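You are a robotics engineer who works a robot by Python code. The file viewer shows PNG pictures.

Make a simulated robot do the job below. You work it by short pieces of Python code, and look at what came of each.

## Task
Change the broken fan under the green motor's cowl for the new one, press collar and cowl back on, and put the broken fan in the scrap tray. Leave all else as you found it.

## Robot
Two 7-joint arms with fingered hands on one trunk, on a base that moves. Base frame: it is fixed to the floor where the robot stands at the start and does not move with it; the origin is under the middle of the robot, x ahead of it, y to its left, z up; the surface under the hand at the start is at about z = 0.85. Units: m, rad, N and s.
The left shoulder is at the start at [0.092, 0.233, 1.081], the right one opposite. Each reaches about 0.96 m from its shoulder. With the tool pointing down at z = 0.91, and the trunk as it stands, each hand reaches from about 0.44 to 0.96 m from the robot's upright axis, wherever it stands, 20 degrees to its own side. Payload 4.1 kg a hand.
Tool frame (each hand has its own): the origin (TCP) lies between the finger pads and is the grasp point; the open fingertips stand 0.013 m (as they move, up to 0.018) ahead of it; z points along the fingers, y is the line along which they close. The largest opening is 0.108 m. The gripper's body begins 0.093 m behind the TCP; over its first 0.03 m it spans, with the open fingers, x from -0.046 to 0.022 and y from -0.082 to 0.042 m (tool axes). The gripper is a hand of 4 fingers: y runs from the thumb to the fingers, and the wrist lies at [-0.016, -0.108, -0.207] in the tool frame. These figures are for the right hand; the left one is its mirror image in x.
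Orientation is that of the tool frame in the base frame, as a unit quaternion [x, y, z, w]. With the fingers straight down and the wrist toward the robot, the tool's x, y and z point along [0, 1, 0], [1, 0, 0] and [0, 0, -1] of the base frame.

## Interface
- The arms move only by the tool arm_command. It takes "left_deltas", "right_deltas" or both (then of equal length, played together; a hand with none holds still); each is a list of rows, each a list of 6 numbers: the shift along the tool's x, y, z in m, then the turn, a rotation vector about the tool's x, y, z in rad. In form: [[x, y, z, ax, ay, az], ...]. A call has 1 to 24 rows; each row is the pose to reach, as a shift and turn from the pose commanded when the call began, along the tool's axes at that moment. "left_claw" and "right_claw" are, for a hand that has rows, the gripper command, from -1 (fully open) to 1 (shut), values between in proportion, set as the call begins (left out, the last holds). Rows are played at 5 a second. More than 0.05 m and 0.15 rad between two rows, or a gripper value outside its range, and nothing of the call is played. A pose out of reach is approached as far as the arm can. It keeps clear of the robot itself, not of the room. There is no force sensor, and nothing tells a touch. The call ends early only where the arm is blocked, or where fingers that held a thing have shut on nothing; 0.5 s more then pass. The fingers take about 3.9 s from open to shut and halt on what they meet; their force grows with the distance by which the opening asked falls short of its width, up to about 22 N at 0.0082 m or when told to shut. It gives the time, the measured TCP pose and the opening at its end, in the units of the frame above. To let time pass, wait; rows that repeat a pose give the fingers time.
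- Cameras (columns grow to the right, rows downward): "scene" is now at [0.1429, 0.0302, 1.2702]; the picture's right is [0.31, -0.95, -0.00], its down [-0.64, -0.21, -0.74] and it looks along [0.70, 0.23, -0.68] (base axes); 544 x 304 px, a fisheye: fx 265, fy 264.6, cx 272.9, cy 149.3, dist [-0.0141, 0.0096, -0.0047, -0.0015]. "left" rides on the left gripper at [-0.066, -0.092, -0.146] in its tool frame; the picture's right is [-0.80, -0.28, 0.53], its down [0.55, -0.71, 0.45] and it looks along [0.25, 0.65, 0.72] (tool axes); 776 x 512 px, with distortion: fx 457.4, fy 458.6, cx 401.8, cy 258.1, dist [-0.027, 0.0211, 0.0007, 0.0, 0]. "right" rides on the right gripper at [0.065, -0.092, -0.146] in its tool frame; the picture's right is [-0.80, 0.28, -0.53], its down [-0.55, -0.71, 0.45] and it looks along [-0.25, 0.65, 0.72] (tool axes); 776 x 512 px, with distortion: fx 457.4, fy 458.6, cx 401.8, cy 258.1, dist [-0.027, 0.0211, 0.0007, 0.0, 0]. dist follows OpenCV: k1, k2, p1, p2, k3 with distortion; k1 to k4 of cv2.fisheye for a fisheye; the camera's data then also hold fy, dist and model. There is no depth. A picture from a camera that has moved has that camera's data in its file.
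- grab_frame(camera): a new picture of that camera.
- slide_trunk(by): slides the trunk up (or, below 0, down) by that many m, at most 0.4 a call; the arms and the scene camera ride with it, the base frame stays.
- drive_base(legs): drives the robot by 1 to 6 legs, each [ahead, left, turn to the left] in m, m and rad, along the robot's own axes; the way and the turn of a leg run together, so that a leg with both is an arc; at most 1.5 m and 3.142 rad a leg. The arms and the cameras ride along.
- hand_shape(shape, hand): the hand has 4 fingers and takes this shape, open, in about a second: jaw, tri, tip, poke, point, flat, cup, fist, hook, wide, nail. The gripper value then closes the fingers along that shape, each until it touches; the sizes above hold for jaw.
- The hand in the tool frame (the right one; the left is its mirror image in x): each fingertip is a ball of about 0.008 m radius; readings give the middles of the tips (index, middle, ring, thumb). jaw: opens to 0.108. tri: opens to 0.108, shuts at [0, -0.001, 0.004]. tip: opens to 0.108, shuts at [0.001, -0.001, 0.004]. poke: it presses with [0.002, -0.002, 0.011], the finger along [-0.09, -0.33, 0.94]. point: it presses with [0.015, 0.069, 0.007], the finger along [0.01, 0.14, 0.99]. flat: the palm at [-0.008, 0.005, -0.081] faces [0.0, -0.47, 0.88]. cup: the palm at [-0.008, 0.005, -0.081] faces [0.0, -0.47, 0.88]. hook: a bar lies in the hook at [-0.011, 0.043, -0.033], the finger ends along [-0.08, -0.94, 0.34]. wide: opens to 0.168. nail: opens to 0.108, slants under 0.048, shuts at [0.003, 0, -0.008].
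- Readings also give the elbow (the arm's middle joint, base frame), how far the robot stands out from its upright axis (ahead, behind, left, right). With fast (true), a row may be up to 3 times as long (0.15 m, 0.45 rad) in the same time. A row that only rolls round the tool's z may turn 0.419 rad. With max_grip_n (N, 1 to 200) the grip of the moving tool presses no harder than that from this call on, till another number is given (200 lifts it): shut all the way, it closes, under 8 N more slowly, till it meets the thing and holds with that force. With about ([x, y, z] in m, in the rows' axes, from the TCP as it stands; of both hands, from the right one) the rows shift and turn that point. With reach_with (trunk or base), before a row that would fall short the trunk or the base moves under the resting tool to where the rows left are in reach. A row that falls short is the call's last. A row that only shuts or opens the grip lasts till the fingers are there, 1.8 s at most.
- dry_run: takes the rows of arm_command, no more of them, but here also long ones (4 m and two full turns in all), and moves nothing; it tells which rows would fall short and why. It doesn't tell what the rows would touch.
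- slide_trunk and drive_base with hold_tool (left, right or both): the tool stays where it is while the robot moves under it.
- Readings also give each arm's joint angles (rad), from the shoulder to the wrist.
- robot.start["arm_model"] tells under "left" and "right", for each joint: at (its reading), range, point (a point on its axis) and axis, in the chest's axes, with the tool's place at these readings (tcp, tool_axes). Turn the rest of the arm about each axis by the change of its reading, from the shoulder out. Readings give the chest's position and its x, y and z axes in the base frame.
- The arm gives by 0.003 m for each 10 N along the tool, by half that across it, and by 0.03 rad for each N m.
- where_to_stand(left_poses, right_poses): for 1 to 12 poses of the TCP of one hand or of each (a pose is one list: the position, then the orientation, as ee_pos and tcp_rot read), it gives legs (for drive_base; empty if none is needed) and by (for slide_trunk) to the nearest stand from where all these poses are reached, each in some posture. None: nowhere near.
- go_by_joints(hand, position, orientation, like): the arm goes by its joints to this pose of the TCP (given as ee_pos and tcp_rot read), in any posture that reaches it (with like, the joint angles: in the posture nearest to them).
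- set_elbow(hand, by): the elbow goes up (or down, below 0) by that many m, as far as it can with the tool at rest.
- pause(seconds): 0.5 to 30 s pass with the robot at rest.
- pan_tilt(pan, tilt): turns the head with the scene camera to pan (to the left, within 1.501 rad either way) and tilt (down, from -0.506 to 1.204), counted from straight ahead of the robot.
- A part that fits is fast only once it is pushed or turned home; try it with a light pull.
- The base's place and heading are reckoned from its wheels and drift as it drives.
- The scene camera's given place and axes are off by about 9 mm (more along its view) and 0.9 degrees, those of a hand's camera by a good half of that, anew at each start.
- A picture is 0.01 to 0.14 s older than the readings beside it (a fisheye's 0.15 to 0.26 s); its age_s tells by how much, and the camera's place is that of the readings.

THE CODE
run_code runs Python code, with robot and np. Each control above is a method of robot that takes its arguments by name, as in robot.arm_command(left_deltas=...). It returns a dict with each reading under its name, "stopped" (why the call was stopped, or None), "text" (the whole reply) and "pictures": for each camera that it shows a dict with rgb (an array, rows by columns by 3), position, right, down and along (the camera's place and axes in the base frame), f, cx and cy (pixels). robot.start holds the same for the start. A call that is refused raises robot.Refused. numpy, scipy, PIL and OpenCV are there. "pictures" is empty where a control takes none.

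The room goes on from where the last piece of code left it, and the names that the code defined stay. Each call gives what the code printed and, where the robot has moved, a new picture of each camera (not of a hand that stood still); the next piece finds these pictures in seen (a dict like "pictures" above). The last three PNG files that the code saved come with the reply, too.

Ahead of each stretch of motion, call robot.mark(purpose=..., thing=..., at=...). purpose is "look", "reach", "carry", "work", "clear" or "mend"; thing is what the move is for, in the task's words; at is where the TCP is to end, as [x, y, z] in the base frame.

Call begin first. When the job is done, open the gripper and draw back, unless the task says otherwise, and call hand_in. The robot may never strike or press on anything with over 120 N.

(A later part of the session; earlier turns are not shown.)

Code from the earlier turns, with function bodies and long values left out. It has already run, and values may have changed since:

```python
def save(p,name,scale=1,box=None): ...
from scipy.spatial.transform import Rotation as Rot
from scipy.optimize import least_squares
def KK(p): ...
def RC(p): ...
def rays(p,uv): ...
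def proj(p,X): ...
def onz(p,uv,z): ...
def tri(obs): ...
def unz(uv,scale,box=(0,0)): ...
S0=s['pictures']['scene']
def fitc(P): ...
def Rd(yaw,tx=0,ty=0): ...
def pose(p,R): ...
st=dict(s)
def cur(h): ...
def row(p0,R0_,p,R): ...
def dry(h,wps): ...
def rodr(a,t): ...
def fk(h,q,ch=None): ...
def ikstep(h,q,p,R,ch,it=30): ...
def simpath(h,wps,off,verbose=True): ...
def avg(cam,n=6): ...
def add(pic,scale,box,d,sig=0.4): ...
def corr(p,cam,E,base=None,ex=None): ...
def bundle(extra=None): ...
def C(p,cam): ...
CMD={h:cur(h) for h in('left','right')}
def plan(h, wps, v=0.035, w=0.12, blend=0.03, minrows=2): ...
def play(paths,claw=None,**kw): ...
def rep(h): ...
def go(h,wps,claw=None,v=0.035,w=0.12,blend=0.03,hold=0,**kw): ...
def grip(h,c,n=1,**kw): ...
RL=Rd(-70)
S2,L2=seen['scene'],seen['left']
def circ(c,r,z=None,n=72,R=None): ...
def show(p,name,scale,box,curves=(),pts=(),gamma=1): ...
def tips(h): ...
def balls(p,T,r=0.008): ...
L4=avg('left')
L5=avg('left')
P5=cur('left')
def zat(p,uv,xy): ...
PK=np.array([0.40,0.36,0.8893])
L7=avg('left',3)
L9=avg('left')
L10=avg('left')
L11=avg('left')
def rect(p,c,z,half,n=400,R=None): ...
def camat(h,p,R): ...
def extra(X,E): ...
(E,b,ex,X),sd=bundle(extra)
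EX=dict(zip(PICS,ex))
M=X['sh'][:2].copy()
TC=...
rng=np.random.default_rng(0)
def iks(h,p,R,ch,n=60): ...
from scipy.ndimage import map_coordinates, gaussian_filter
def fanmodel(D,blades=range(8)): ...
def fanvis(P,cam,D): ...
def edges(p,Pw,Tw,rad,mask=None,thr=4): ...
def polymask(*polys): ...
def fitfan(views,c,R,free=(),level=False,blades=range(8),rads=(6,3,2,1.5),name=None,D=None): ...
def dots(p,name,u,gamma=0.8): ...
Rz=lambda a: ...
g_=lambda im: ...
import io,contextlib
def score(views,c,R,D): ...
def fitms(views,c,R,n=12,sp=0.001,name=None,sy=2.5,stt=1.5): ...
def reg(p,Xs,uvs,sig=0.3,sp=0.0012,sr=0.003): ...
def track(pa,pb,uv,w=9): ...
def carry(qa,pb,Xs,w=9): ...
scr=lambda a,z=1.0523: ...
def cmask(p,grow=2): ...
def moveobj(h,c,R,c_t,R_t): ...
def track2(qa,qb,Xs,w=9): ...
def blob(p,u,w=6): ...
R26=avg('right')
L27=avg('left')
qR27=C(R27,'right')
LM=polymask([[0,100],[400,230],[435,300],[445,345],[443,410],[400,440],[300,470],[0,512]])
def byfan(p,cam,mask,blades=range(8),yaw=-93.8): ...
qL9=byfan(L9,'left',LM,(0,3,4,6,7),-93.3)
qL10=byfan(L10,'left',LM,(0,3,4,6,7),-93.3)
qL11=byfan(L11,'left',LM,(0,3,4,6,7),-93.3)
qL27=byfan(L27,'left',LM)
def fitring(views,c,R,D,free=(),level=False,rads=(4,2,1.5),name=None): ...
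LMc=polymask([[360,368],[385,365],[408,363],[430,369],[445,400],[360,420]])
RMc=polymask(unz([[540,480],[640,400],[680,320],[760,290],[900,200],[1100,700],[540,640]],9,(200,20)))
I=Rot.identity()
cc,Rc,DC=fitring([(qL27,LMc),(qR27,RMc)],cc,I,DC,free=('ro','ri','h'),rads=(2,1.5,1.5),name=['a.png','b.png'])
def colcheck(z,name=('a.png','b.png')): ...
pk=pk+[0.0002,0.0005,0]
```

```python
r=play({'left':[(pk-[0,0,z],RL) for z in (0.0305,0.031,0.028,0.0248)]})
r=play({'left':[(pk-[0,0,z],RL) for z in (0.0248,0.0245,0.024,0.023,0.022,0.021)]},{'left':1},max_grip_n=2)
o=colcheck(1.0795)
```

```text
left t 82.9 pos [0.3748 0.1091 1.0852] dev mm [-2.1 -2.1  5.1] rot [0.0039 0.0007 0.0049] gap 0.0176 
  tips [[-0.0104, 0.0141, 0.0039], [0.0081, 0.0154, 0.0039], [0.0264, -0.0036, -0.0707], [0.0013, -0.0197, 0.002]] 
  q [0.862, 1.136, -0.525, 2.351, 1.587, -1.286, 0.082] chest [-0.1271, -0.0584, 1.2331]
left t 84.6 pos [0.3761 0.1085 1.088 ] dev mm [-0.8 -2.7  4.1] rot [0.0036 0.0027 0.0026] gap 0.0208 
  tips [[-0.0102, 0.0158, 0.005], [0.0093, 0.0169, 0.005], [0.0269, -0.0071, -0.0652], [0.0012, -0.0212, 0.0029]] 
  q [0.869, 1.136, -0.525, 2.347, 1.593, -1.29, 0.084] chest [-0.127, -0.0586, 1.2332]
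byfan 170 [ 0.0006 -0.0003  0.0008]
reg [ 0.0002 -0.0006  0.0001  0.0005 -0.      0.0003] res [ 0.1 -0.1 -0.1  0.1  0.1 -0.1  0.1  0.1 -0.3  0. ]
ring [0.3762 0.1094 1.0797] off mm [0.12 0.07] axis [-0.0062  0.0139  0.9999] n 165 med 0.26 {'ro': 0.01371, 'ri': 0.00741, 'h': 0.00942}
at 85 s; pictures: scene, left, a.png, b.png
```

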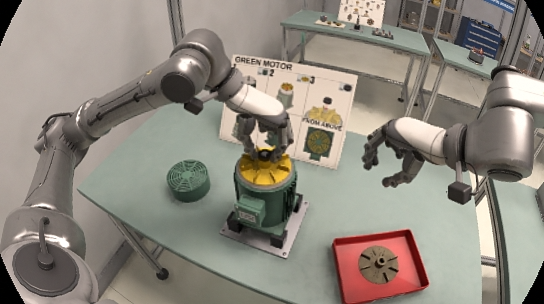

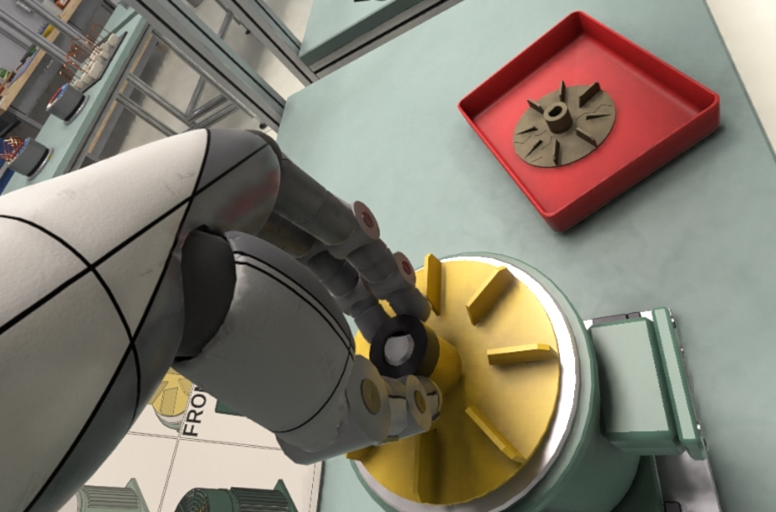

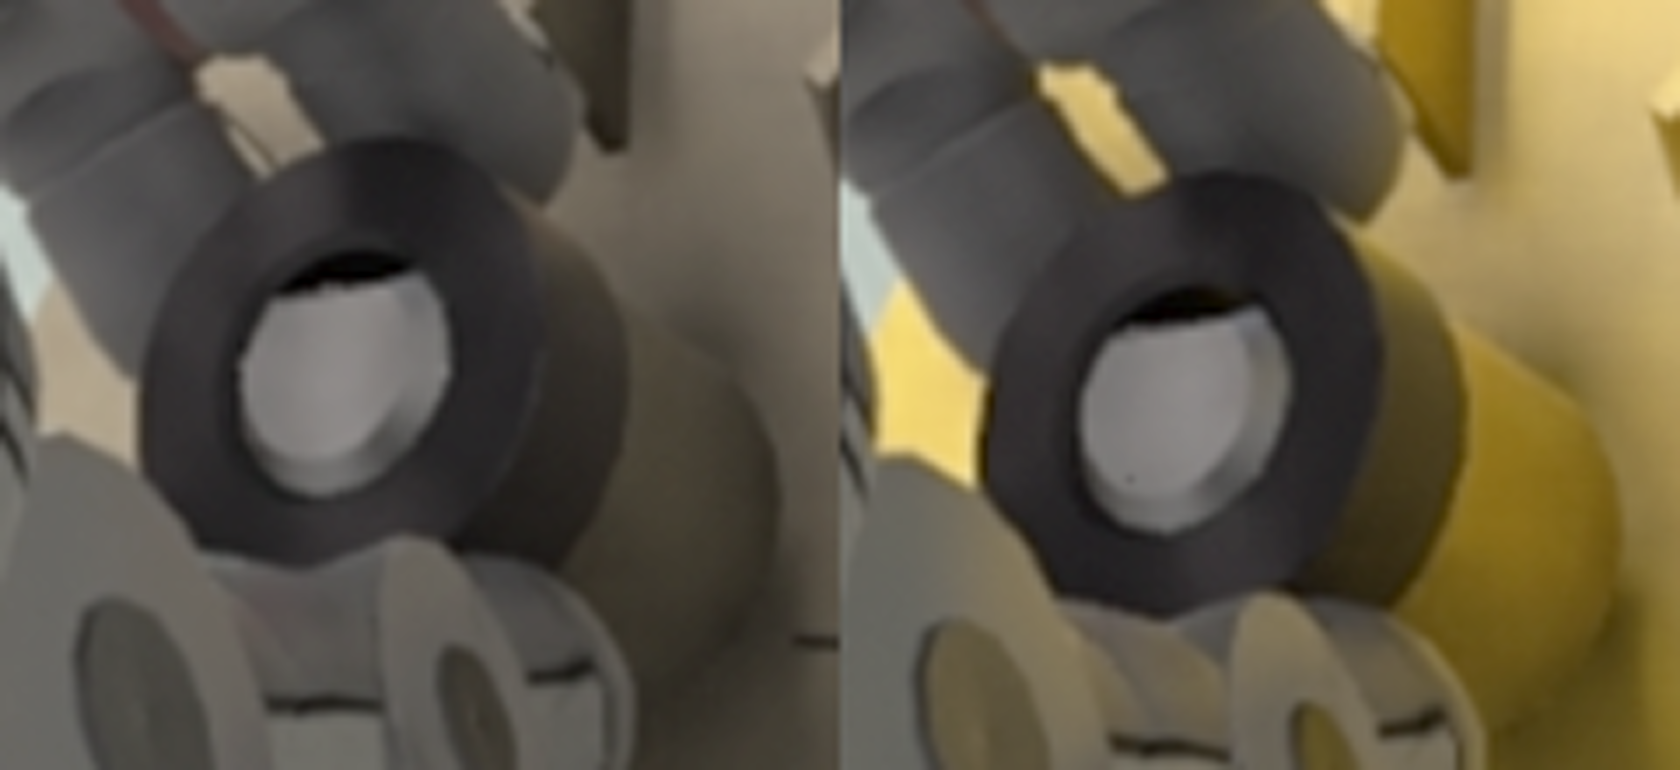

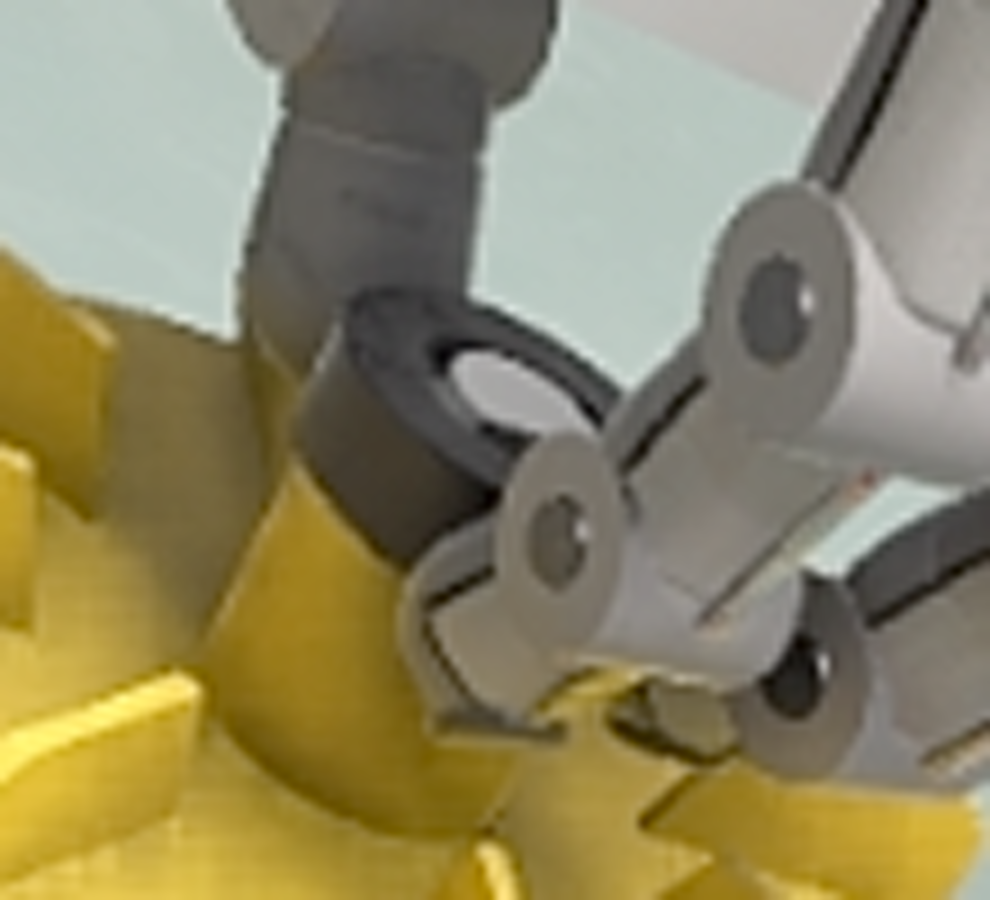

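```python
robot.mark(purpose='clear',thing="collar",at=(pk+[0,0,0.03]).tolist())
r=grip('left',1-2*0.04/0.108,max_grip_n=200)
assert st['left_finger_gap']>0.03
r=go('left',[(pk+[0,0,0.035],RL),([0.395,0.31,1.13],RL),([PK[0],PK[1],1.0],RL)],claw=-1,v=0.035,blend=0.03)
R28=avg('right');L28=avg('left',3)
robot.mark(purpose='reach',thing="green motor's cowl",at=PK.tolist())
r=robot.hand_shape(shape='wide',hand='left');st.update(r)
dev=cur('left')[0]-CMD['left'][0];print(dev)
pg=np.array([0.3977,0.3603,0.8905])-dev
r=go('left',[(pg,RL)],claw=1-2*0.14/0.168,v=0.025)
L29=avg('left');P29=cur('left')
save(g_(np.hstack([L7['rgb'][190:512,280:600],L29['rgb'][190:512,280:600]])),'a.png',2.5)
save(g_(np.hstack([R26['rgb'][50:150,200:300],R28['rgb'][50:150,200:300]])),'b.png',8)
```

```text
left t 86.2 pos [0.3756 0.1084 1.0883] dev mm [-1.3 -2.8  4.4] rot [0.0036 0.0027 0.0026] gap 0.0398 
  tips [[-0.01, 0.0267, 0.004], [0.009, 0.0268, 0.0056], [0.0271, -0.0067, -0.0601], [0.0022, -0.0294, 0.003]] 
  q [0.869, 1.138, -0.525, 2.347, 1.593, -1.29, 0.082] chest [-0.1271, -0.0585, 1.2332]
left t 89.2 pos [0.3981 0.3588 1.0039] dev mm [-1.9 -1.2  3.9] rot [0.     0.     0.0026] gap 0.1058 
  tips [[-0.009, 0.0586, 0.0035], [0.0089, 0.0609, 0.0037], [0.0271, -0.0067, -0.0601], [0.0068, -0.0614, 0.0017]] 
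  q [0.387, 1.403, -0.239, 1.939, 1.909, -1.246, -0.733] chest [-0.1267, -0.0573, 1.2326]
[-0.0016 -0.0018  0.0053]
left t 92.0 pos [0.3978 0.3609 0.8893] dev mm [-1.5 -1.2  4.1] rot [0.002  0.0003 0.0026] gap 0.1388 
  tips [[-0.0076, 0.0771, -0.0075], [0.0098, 0.0771, -0.0053], [0.0279, 0.0779, -0.0104], [0.0083, -0.0748, -0.0051]] 
  q [0.298, 1.279, -0.356, 1.871, 1.763, -1.133, -0.85] chest [-0.1268, -0.0574, 1.2322]
at 92 s; pictures: scene, left, a.png, b.png
```

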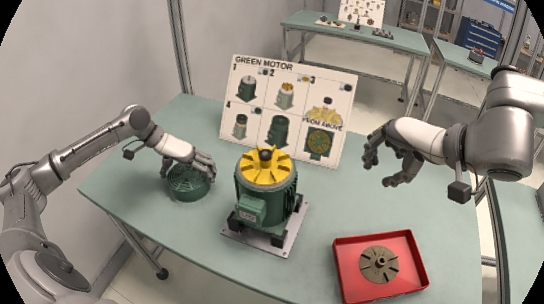

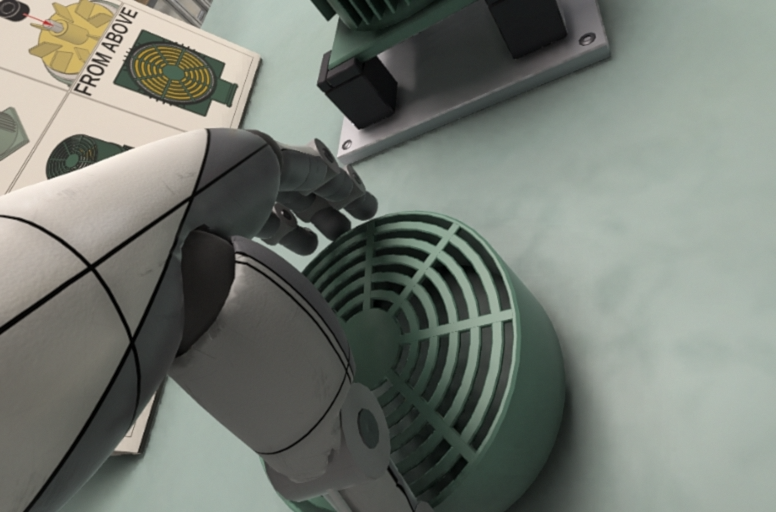

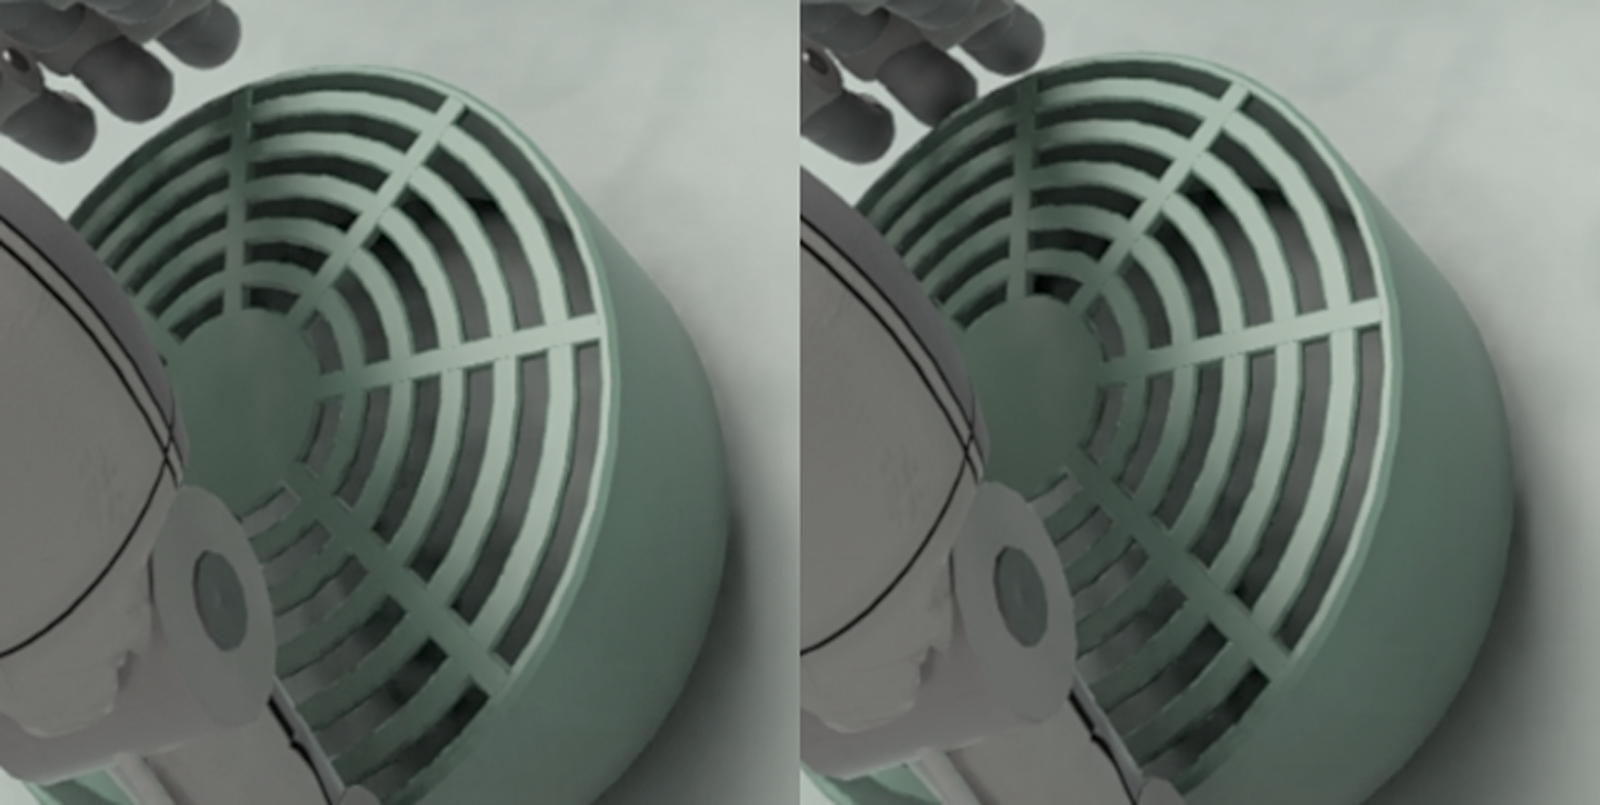

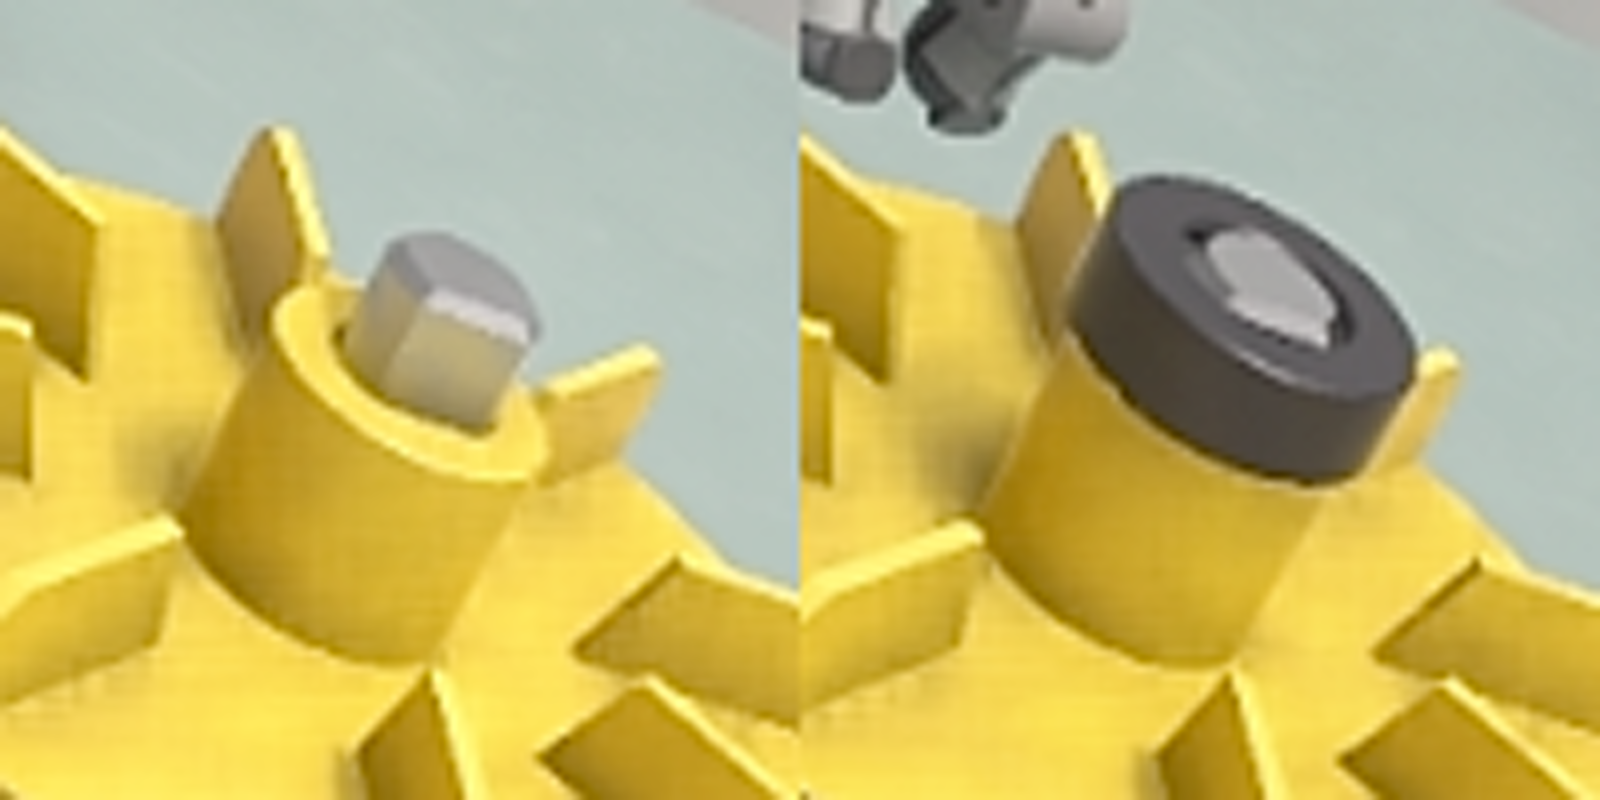

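```python
r=grip('left',1)
assert 0.112<st['left_finger_gap']<0.128
robot.mark(purpose='carry',thing="green motor's cowl",at=[0.368,0.105,1.085])
pw=np.array([0.3695,0.1058,1.112])
wp=[(pg+[0,0,0.16],RL),([0.39,0.30,1.16],RL),(pw+[0,0,0.052],RL),(pw,RL)]
print(dry('left',wp))
p=plan('left',wp,v=0.036,blend=0.025);print(len(p))
r=play({'left':p})
L30=avg('left');R30=avg('right');S30=avg('scene');P30=cur('left');print(P5[0],P30[0],(P30[1]*P5[1].inv()).as_rotvec())
save(g_(np.hstack([L5['rgb'][190:512,280:720],L30['rgb'][190:512,280:720]])),'a.png',2)
save(g_(R30['rgb'][0:230,100:380]),'b.png',5)
```

```text
left t 93.7 pos [0.3974 0.3602 0.8909] dev mm [-1.9 -1.9  5.7] rot [ 0.0023 -0.0016  0.0026] gap 0.1194 
  tips [[-0.0088, 0.0674, 0.001], [0.0093, 0.0684, 0.0012], [0.0275, 0.0659, -0.0012], [0.008, -0.0666, -0.001]] 
  q [0.298, 1.281, -0.354, 1.871, 1.763, -1.131, -0.848] chest [-0.1272, -0.0575, 1.2322]
every row is in reach
17
left t 97.6 pos [0.3683 0.1044 1.1148] dev mm [-1.2 -1.4  2.8] rot [0.0039 0.0007 0.0026] gap 0.1179 
  tips [[-0.0092, 0.068, 0.0011], [0.0094, 0.0687, 0.0014], [0.0275, 0.0659, -0.0012], [0.008, -0.0666, -0.001]] 
  q [0.934, 1.162, -0.513, 2.363, 1.655, -1.299, 0.124] chest [-0.1265, -0.0581, 1.2312]
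[0.3681 0.1034 1.1143] [0.3683 0.1044 1.1148] [-0.0011  0.0059 -0.0003]
at 98 s; pictures: scene, left, a.png, b.png
```

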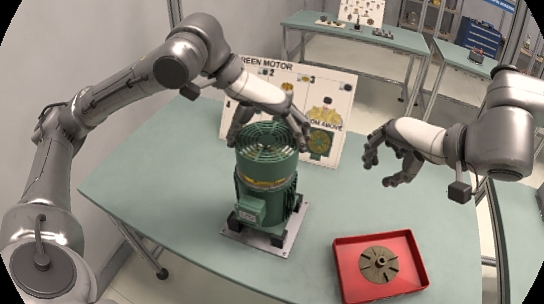

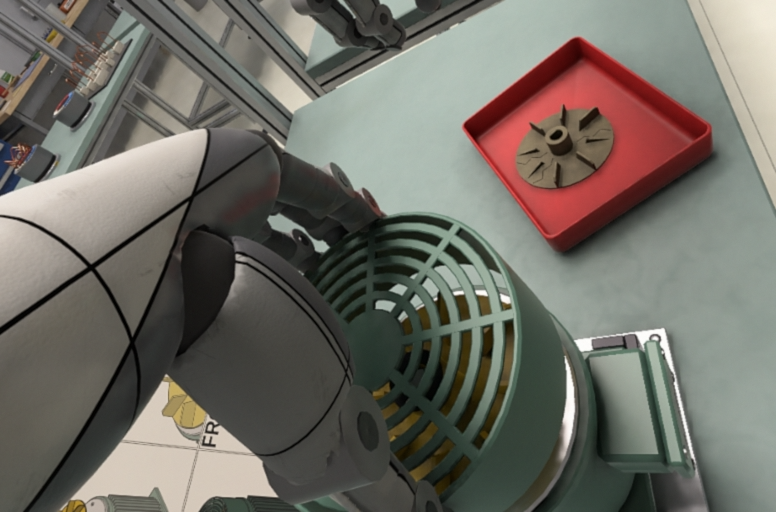

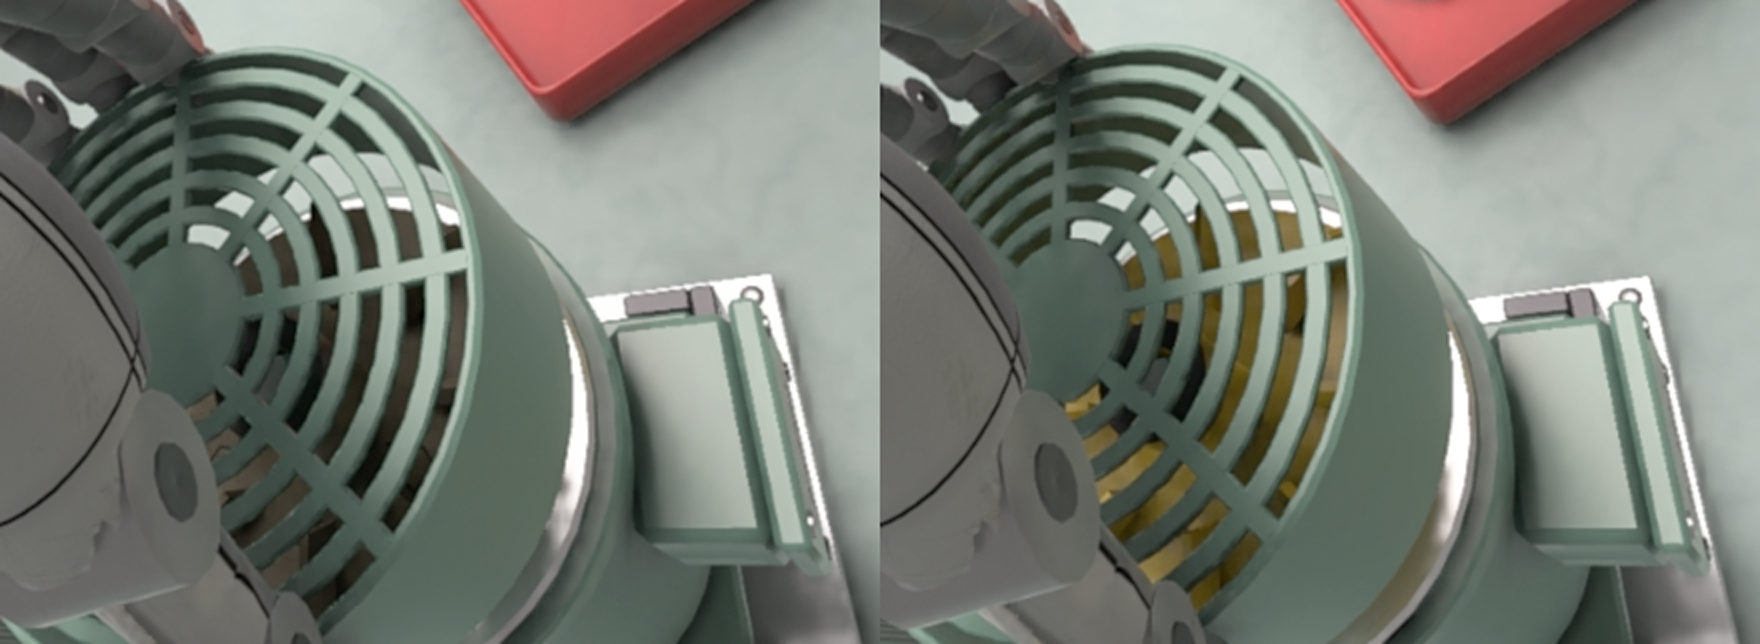

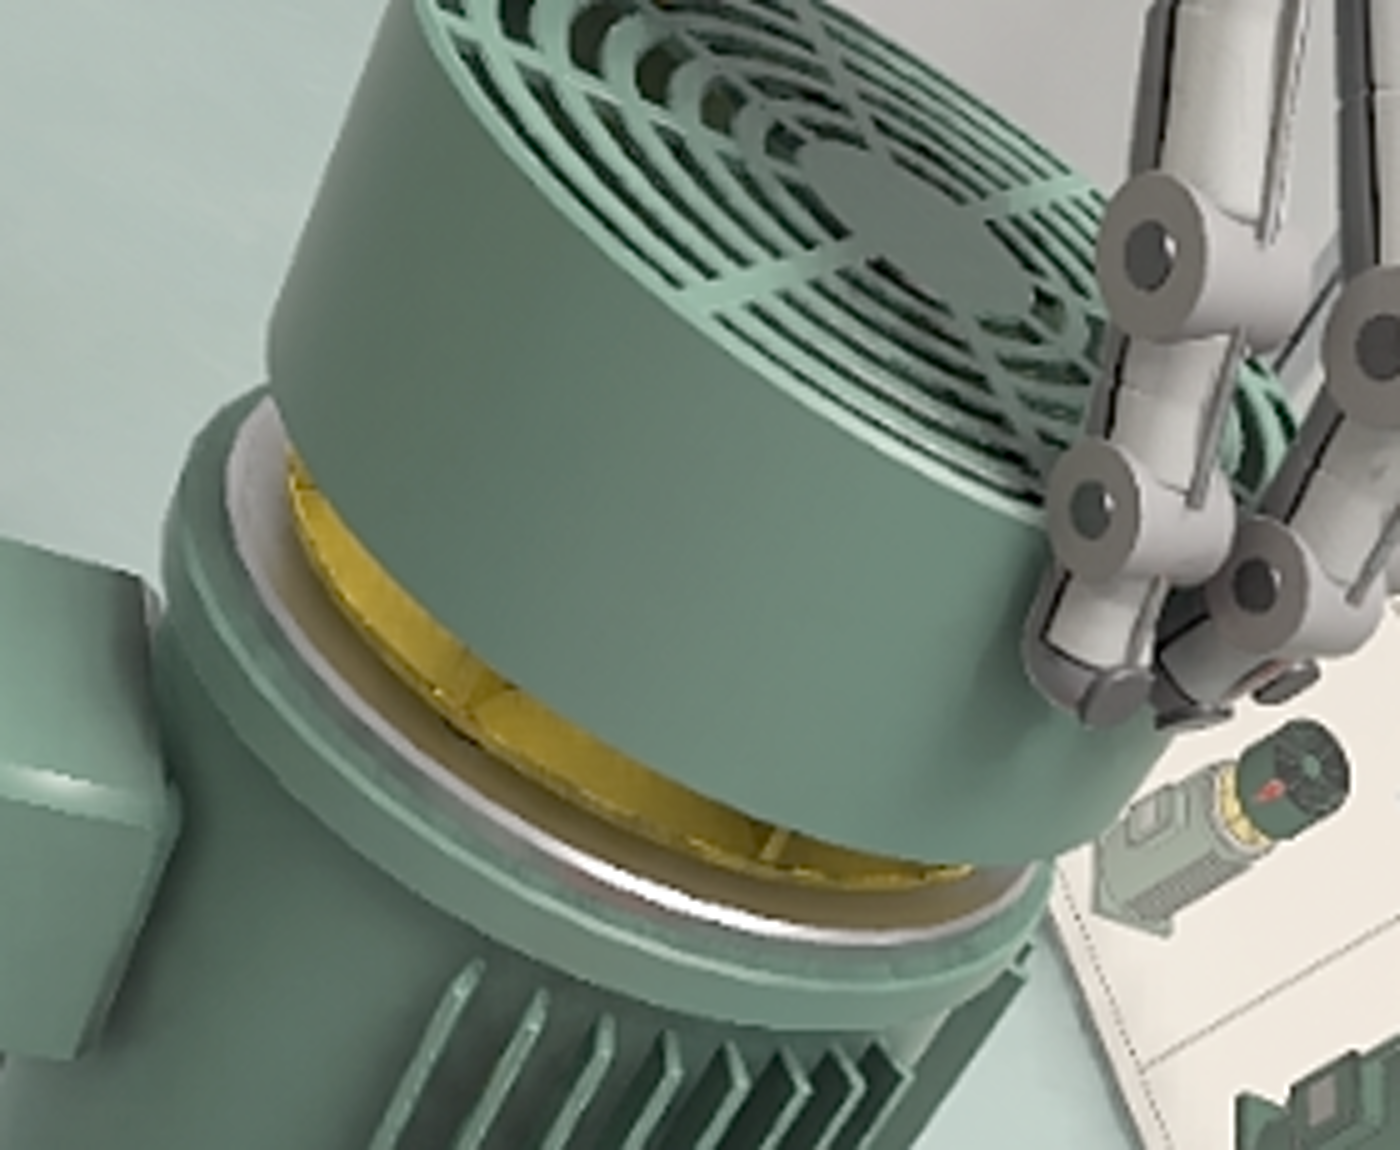

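```python
# 3D points on the terminal box and the fixture, from two fan-registered left views
def lift(q,uv,z): return onz(q,uv,z)[0]
qL2=corr(L2,'left',E,None,EX['L2'])
tb=tri([(qL2,unz([1303,418],4,(340,250))),(qR27,[76,97])]);print(tb)
zt=tb[0][2]
mref=[lift(qL2,unz(u,4,(340,250)),z) for u,z in (([1290,425],zt),([1385,864],zt),([1315,832],zt),([1240,452],zt),([1215,378],0.905),([1052,398],0.905))]+[TC[0][0],TC[1][0],TC[2][0]]
mref[6:]=[lift(qL27,u,0.88) for u in ([584,28],[720,111],[561,232])]
def regL(p):
    q=C(p,'left');return reg(q,mref,track2(qL27,q,mref,7),0.3,sp=0.001,sr=0.002)
qL30=regL(L30);qL4=regL(L4);qL5=regL(L5)
rref=[X['h2'],X['h3'],tb[0],np.r_[M+0.066*np.array([np.cos(-2.1),np.sin(-2.1)]),1.03],np.r_[M+0.066*np.array([np.cos(-1.5),np.sin(-1.5)]),1.028]]
qR30=carry(qR27,R30,rref)
LMw=polymask([[0,100],[390,195],[388,225],[335,245],[312,285],[358,345],[362,385],[395,420],[396,465],[445,490],[445,512],[0,512]])
RMw=polymask(unz([[1020,660],[1040,470],[1090,230],[1150,0],[1400,0],[1400,700],[1100,740]],5,(100,0)))
DW=dict(ro=0.0612,ri=0.0595,h=0.0525)
c4,R4_,DW=fitring([(qL4,LMw)],np.r_[M,1.0435],I,DW,level=True,rads=(3,2,1.5))
c5,R5_,_=fitring([(qL5,LMw)],np.r_[M,1.071],I,DW,rads=(4,3,2,1.5))
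cw_,Rw_,_=fitring([(qL30,LMw)],np.r_[M,1.072],I,DW,rads=(4,3,2,1.5))
cw_,Rw_,_=fitring([(qR30,RMw)],cw_,I,DW,rads=(3,2,1.5))
cw_,Rw_,DW2=fitring([(qL30,LMw),(qR30,RMw)],cw_,I,DW,free=('ro','ri','h'),rads=(3,2,1.5),name=['a.png','b.png'])
save(g_(np.hstack([rect(qL4,M,1.0965,0.066,400),rect(qL30,cw_,cw_[2]+0.053,0.066,400)])),'c.png',2)
```

```text
(array([0.2794, 0.0975, 1.0517]), [np.float64(0.0006941559244059608), np.float64(0.0006941559244061214)])
reg [ 0.0028  0.0029 -0.0036 -0.0077  0.0046 -0.0009] res [-7.6  4.2  0.7 -0.5  0.6 -0.1 -5.   4.4  0.3 -0.1  0.  -1.7  0.2  0.5  0.4 -0.3 -1.1 -0.4]
reg [ 0.0019 -0.0002 -0.0006  0.0001  0.0034 -0.0016] res [ 0.6 -9.1 -1.5  0.5 -1.8 -0.4 10.3  4.   1.1  0.3  0.5 -0.4 -0.6  0.1  0.1 -0.  -0.4 -0.1]
reg [ 0.0035  0.0029 -0.0058 -0.0117  0.0044 -0.0038] res [ 6.6  2.5  0.1 -0.3 -0.3 -0.4 -6.6  4.4  0.3 -0.1  0.1 -1.  -0.1  0.5  0.6 -0.6 -1.2 -0.1]
reg [ 0.0005  0.0006 -0.0001 -0.0013  0.0008 -0.0003] res [ 0.   0.  -0.   0.   0.1 -0.1 -0.1  0.1]
ring [0.3757 0.11   1.0462] off mm [-0.33  0.73] axis [0. 0. 1.] n 58 med 0.38 {'ro': 0.0612, 'ri': 0.0595, 'h': 0.0525}
ring [0.377  0.1082 1.0674] off mm [ 0.94 -1.09] axis [0.0181 0.0248 0.9995] n 61 med 0.27 {'ro': 0.0612, 'ri': 0.0595, 'h': 0.0525}
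ring [0.3772 0.1066 1.0697] off mm [ 1.1  -2.69] axis [0.0084 0.0373 0.9993] n 67 med 0.36 {'ro': 0.0612, 'ri': 0.0595, 'h': 0.0525}
ring [0.3783 0.1091 1.069 ] off mm [ 2.21 -0.18] axis [0.0003 0.0083 1.    ] n 68 med 0.40 {'ro': 0.0612, 'ri': 0.0595, 'h': 0.0525}
ring [0.3783 0.109  1.0686] off mm [ 2.27 -0.27] axis [0.0249 0.0093 0.9996] n 116 med 0.23 {'ro': 0.0618, 'ri': 0.06122, 'h': 0.05321}
at 98 s; pictures: a.png, b.png, c.png
```

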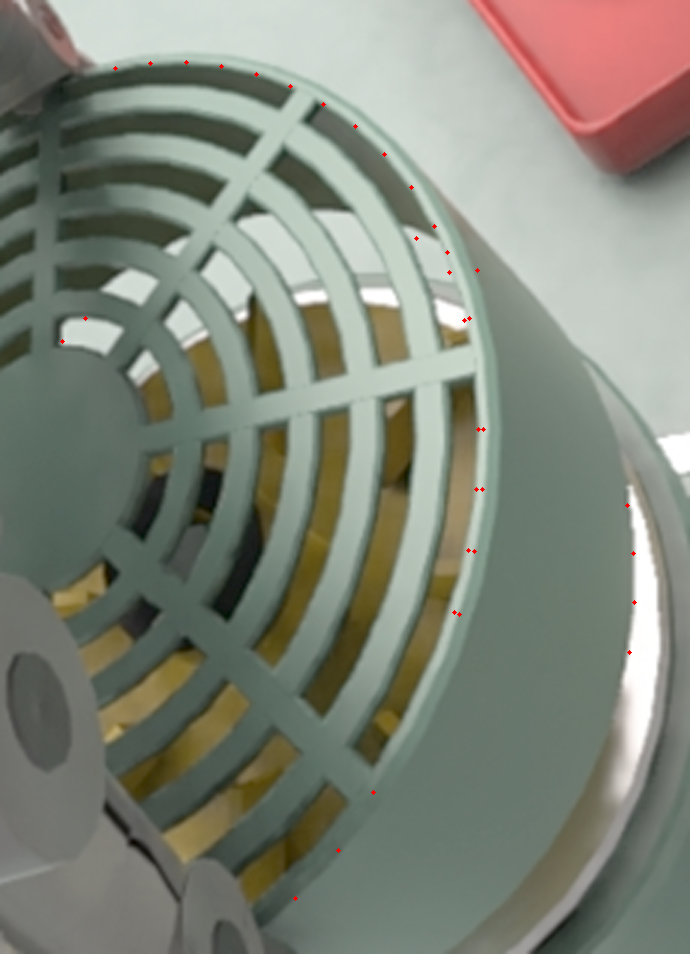

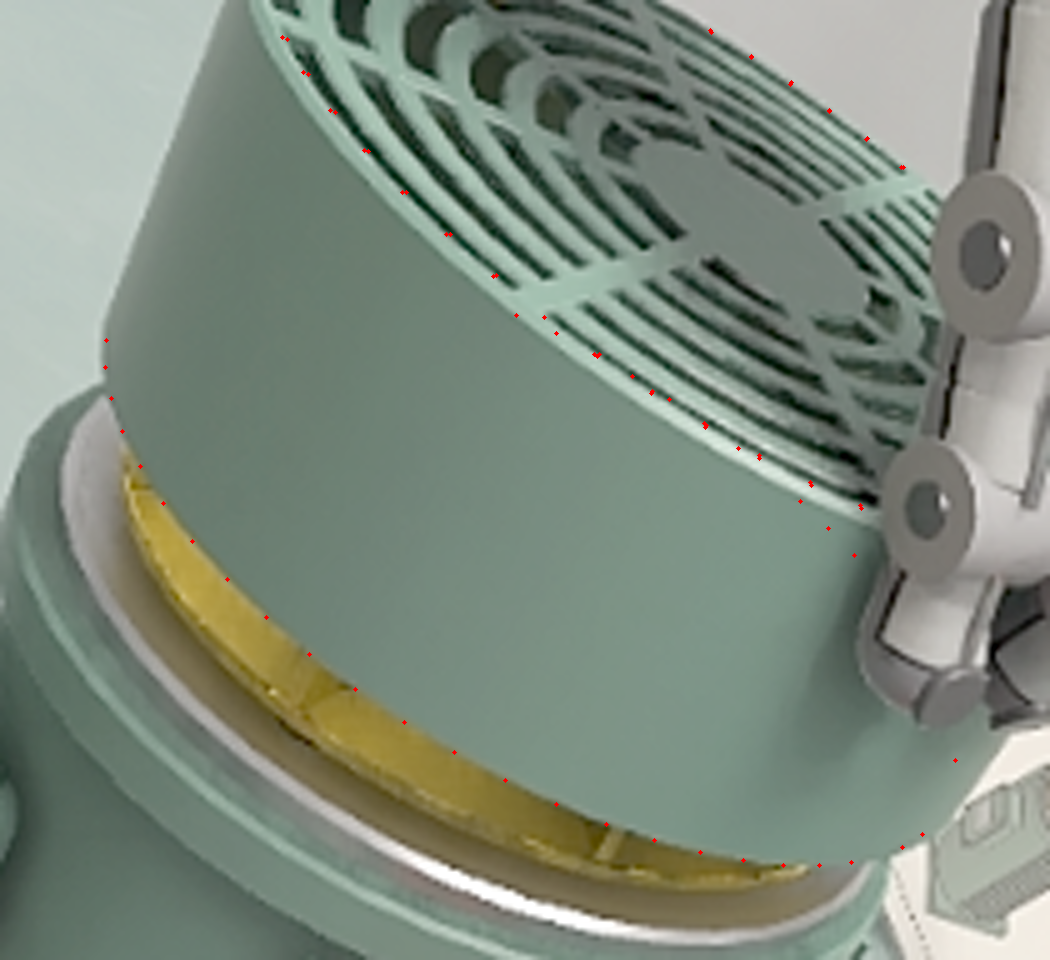

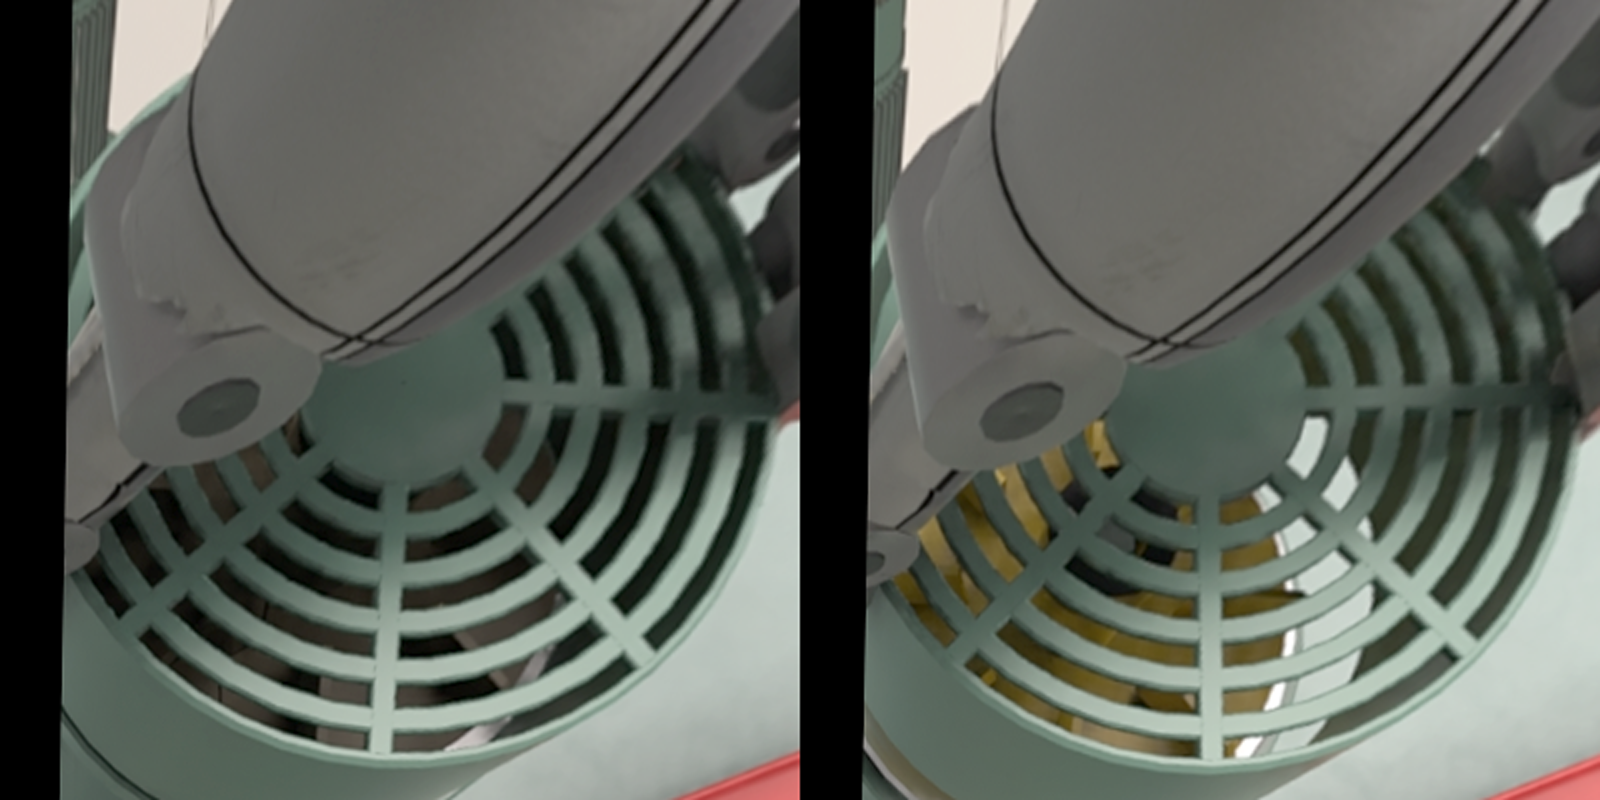

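```python
qS0=corr(S0,'scene',E,b,EX['S0'])
tb=tri([(qL2,unz([1303,418],4,(340,250))),(qS0,unz([525,1055],7,(190,80)))]);print(tb)
tb2=tri([(qL2,unz([1403,866],4,(340,250))),(qS0,unz([224,962],7,(190,80)))]);print(tb2)
zt=(tb[0][2]+tb2[0][2])/2
mref[:4]=[lift(qL2,unz(u,4,(340,250)),z) for u,z in (([1290,425],zt),([1385,864],zt),([1315,832],zt-0.002),([1240,452],zt-0.002))]
qL30=regL(L30);qL4=regL(L4);qL5=regL(L5)
im=rect(qL2,M,1.0969,0.07,700).mean(2)
rr=np.arange(0.01,0.066,0.0002);prof=np.mean([map_coordinates(im,[349.5-rr*np.cos(a)/0.0002,349.5-rr*np.sin(a)/0.0002],order=1) for a in np.radians(np.r_[np.arange(185,215,2),np.arange(140,170,2),np.arange(230,260,2)])],0)
gp=np.gradient(prof);print([(round(rr[i],4),int(gp[i])) for i in range(1,len(rr)-1) if abs(gp[i])>2.5 and abs(gp[i])>=abs(gp[i-1]) and abs(gp[i])>abs(gp[i+1])])
save(g_(np.hstack([rect(qL2,M,1.0969,0.066,400),rect(qL4,M,1.0969,0.066,400)])),'c.png',2)
```

```text
(array([0.2818, 0.0884, 1.0254]), [np.float64(0.0012262450610593702), np.float64(0.0012262450610593465)])
(array([0.2847, 0.1414, 1.0209]), [np.float64(0.0003114006037225645), np.float64(0.00031140060372259354)])
reg [-0.0001  0.0017 -0.0021 -0.004  -0.0021 -0.0002] res [ 7.5  3.8  0.1 -0.5  0.1 -0.4 -6.4  5.8 -0.1  0.3 -0.2 -1.2  0.1  0.2  0.2 -0.4 -1.   0. ]
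reg [ 0.0003 -0.0004 -0.0001  0.0009  0.0005  0.0005] res [ -0.6 -10.1  -0.2  -0.   -0.1  -0.1  10.9   5.6   0.5   0.5   0.   -0.2  -0.2  -0.1   0.1   0.   -0.4   0. ]
reg [ 0.001   0.0014 -0.0025 -0.0055 -0.0006 -0.0019] res [ 7.3  3.6 -0.1 -0.6  0.2 -0.4 -6.9  5.6 -0.1  0.3  0.1 -0.7  0.   0.   0.3 -0.4 -0.9  0.1]
[(np.float64(0.0172), -7), (np.float64(0.0212), 8), (np.float64(0.0252), -9), (np.float64(0.0292), 12), (np.float64(0.0332), -10), (np.float64(0.0372), 15), (np.float64(0.0412), -13), (np.float64(0.0452), 17), (np.float64(0.0492), -15), (np.float64(0.0534), 18), (np.float64(0.057), -14), (np.float64(0.0606), 12), (np.float64(0.062), -5), (np.float64(0.0634), 3)]
at 98 s; pictures: c.png
```

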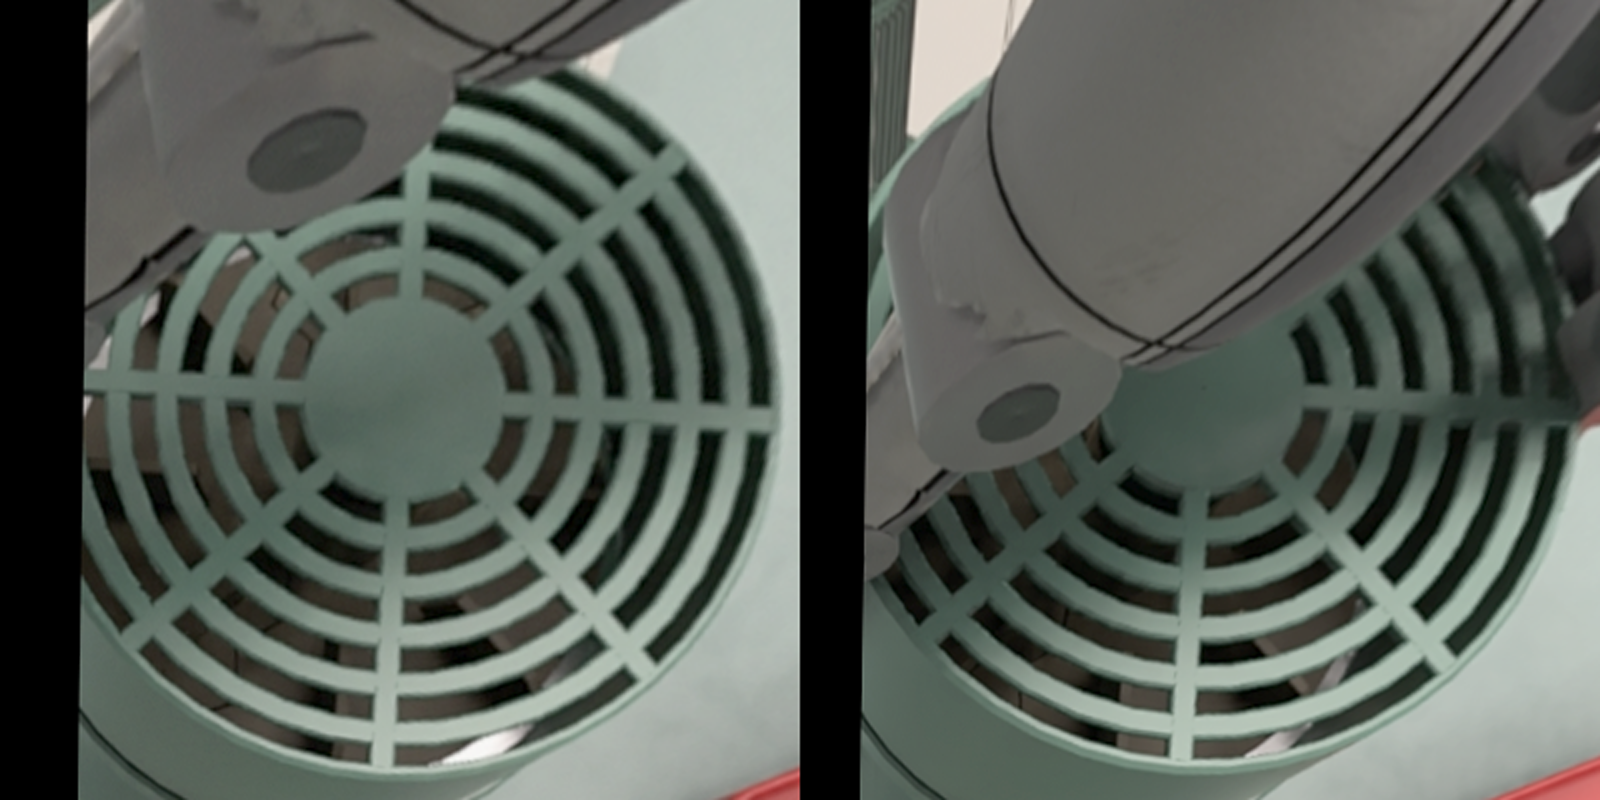

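```python
RING=[0.0172,0.0212,0.0252,0.0292,0.0332,0.0372,0.0412,0.0452,0.0492,0.0532,0.057]
def cowlmodel(D,cam):
    P=[];T=[]
    a=np.radians(np.array([[k*45+d for d in(14,22.5,31)] for k in range(8)]).ravel())
    for r_ in RING: P.append(np.c_[r_*np.cos(a),r_*np.sin(a),0*a]);T.append(np.c_[-np.sin(a),np.cos(a),0*a])
    for k in range(8):
        Z=Rz(45*k)
        for sg in(-1,1): P.append(Z.apply([[r_,sg*0.0018,0] for r_ in(0.0272,0.0352,0.0432,0.0512)]));T.append(Z.apply([[1,0,0]]*4))
    az=np.arctan2(cam[1],cam[0]);da=np.arccos(0.0625/np.hypot(*cam[:2]))
    a=az+np.linspace(-da,da,120);P.append(np.c_[D['ro']*np.cos(a),D['ro']*np.sin(a),0*a-D['h']]);T.append(np.c_[-np.sin(a),np.cos(a),0*a])
    z=-np.linspace(0.005,0.048,30)
    for a in(az-da,az+da): P.append(np.c_[0*z+D['ro']*np.cos(a),0*z+D['ro']*np.sin(a),z]);T.append(np.c_[0*z,0*z,0*z+1])
    return np.vstack(P),np.vstack(T)
def fitcowl(views,c,R,D,free=(),level=False,rads=(3,2,1.5,1.2),name=None):
    D=dict(D);c=np.array(c,float)
    for rad in rads:
        data=[]
        for p,mask in views:
            cam=R.inv().apply(p['position']-c);P,T=cowlmodel(D,cam);e,n,ok=edges(p,R.apply(P)+c,R.apply(T),rad,mask,4);data.append((p,e,n,ok,cam))
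        def un(v):
            D2=dict(D);D2.update({k:D[k]+v[6+i] for i,k in enumerate(free)});return c+v[:3],Rot.from_rotvec(v[3:6]*([0,0,20] if level else 20))*R,D2
        def f(v):
            c2,R2,D2=un(v);return np.concatenate([((proj(p,R2.apply(cowlmodel(D2,cam)[0][ok])+c2)-e[ok])*n[ok]).sum(1) for p,e,n,ok,cam in data]+[v*10])
        r=least_squares(f,np.zeros(6+len(free)),loss='cauchy',f_scale=0.5,x_scale=1e-3,max_nfev=30);c,R,D=un(r.x)
    bt=c+R.apply([0,0,-D['h']])
    print('cowl top',c.round(4),'bottom off mm',((bt[:2]-M)*1e3).round(2),'z %.4f'%bt[2],'yaw %.1f'%R.as_euler('zyx',degrees=True)[0],'axis',R.apply([0,0,1]),'n',len(r.fun),'med %.2f'%np.median(np.abs(r.fun)),{k:round(float(v),4) for k,v in D.items()})
    if name:
        for (p,e,n,ok,cam),nm in zip(data,name): dots(p,nm,proj(p,R.apply(cowlmodel(D,cam)[0][ok])+c),0.7)
    return c,R,D
DW=dict(ro=0.0625,h=0.054)
c4,R4_,DW=fitcowl([(qL4,LMw)],np.r_[M,1.0969],Rz(-3.4),DW,free=('ro','h'),level=True)
_=fitcowl([(qL4,LMw)],c4,R4_,DW)
_=fitcowl([(C(L5,'left'),LMw)],np.r_[M,1.124]+[0,-0.001,0],Rz(-2),DW)
cw_,Rw_,_=fitcowl([(C(L30,'left'),LMw)],np.r_[M,1.124],Rz(0),DW)
cwr,Rwr,_=fitcowl([(qR30,RMw)],cw_,Rw_,DW,rads=(2,2,1.5,1.2))
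cw_,Rw_,DW2=fitcowl([(C(L30,'left'),LMw),(qR30,RMw)],cw_,Rw_,DW,free=('ro','h'),rads=(2,2,1.5,1.2),name=['a.png','b.png'])
```

```text
cowl top [0.377  0.1093 1.0975] bottom off mm [0.95 0.03] z 1.0456 yaw -3.0 axis [0. 0. 1.] n 276 med 0.17 {'ro': 0.0629, 'h': 0.0519}
cowl top [0.377  0.1093 1.0976] bottom off mm [0.98 0.17] z 1.0456 yaw -3.0 axis [-0.0015 -0.0031  1.    ] n 276 med 0.16 {'ro': 0.0629, 'h': 0.0519}
cowl top [0.3772 0.107  1.1218] bottom off mm [ 1.04 -2.51] z 1.0698 yaw 0.2 axis [0.0013 0.0033 1.    ] n 271 med 0.19 {'ro': 0.0629, 'h': 0.0519}
cowl top [0.3752 0.1098 1.124 ] bottom off mm [-1.42  0.46] z 1.0721 yaw -0.3 axis [0.0101 0.0011 0.9999] n 175 med 0.28 {'ro': 0.0629, 'h': 0.0519}
cowl top [0.3746 0.1068 1.1254] bottom off mm [-2.08 -1.82] z 1.0735 yaw -1.7 axis [ 0.0125 -0.0133  0.9998] n 201 med 0.40 {'ro': 0.0629, 'h': 0.0519}
cowl top [0.3756 0.1099 1.124 ] bottom off mm [-0.83  0.5 ] z 1.0717 yaw -1.3 axis [0.0068 0.0015 1.    ] n 356 med 0.36 {'ro': 0.0633, 'h': 0.0523}
at 98 s; pictures: a.png, b.png
```

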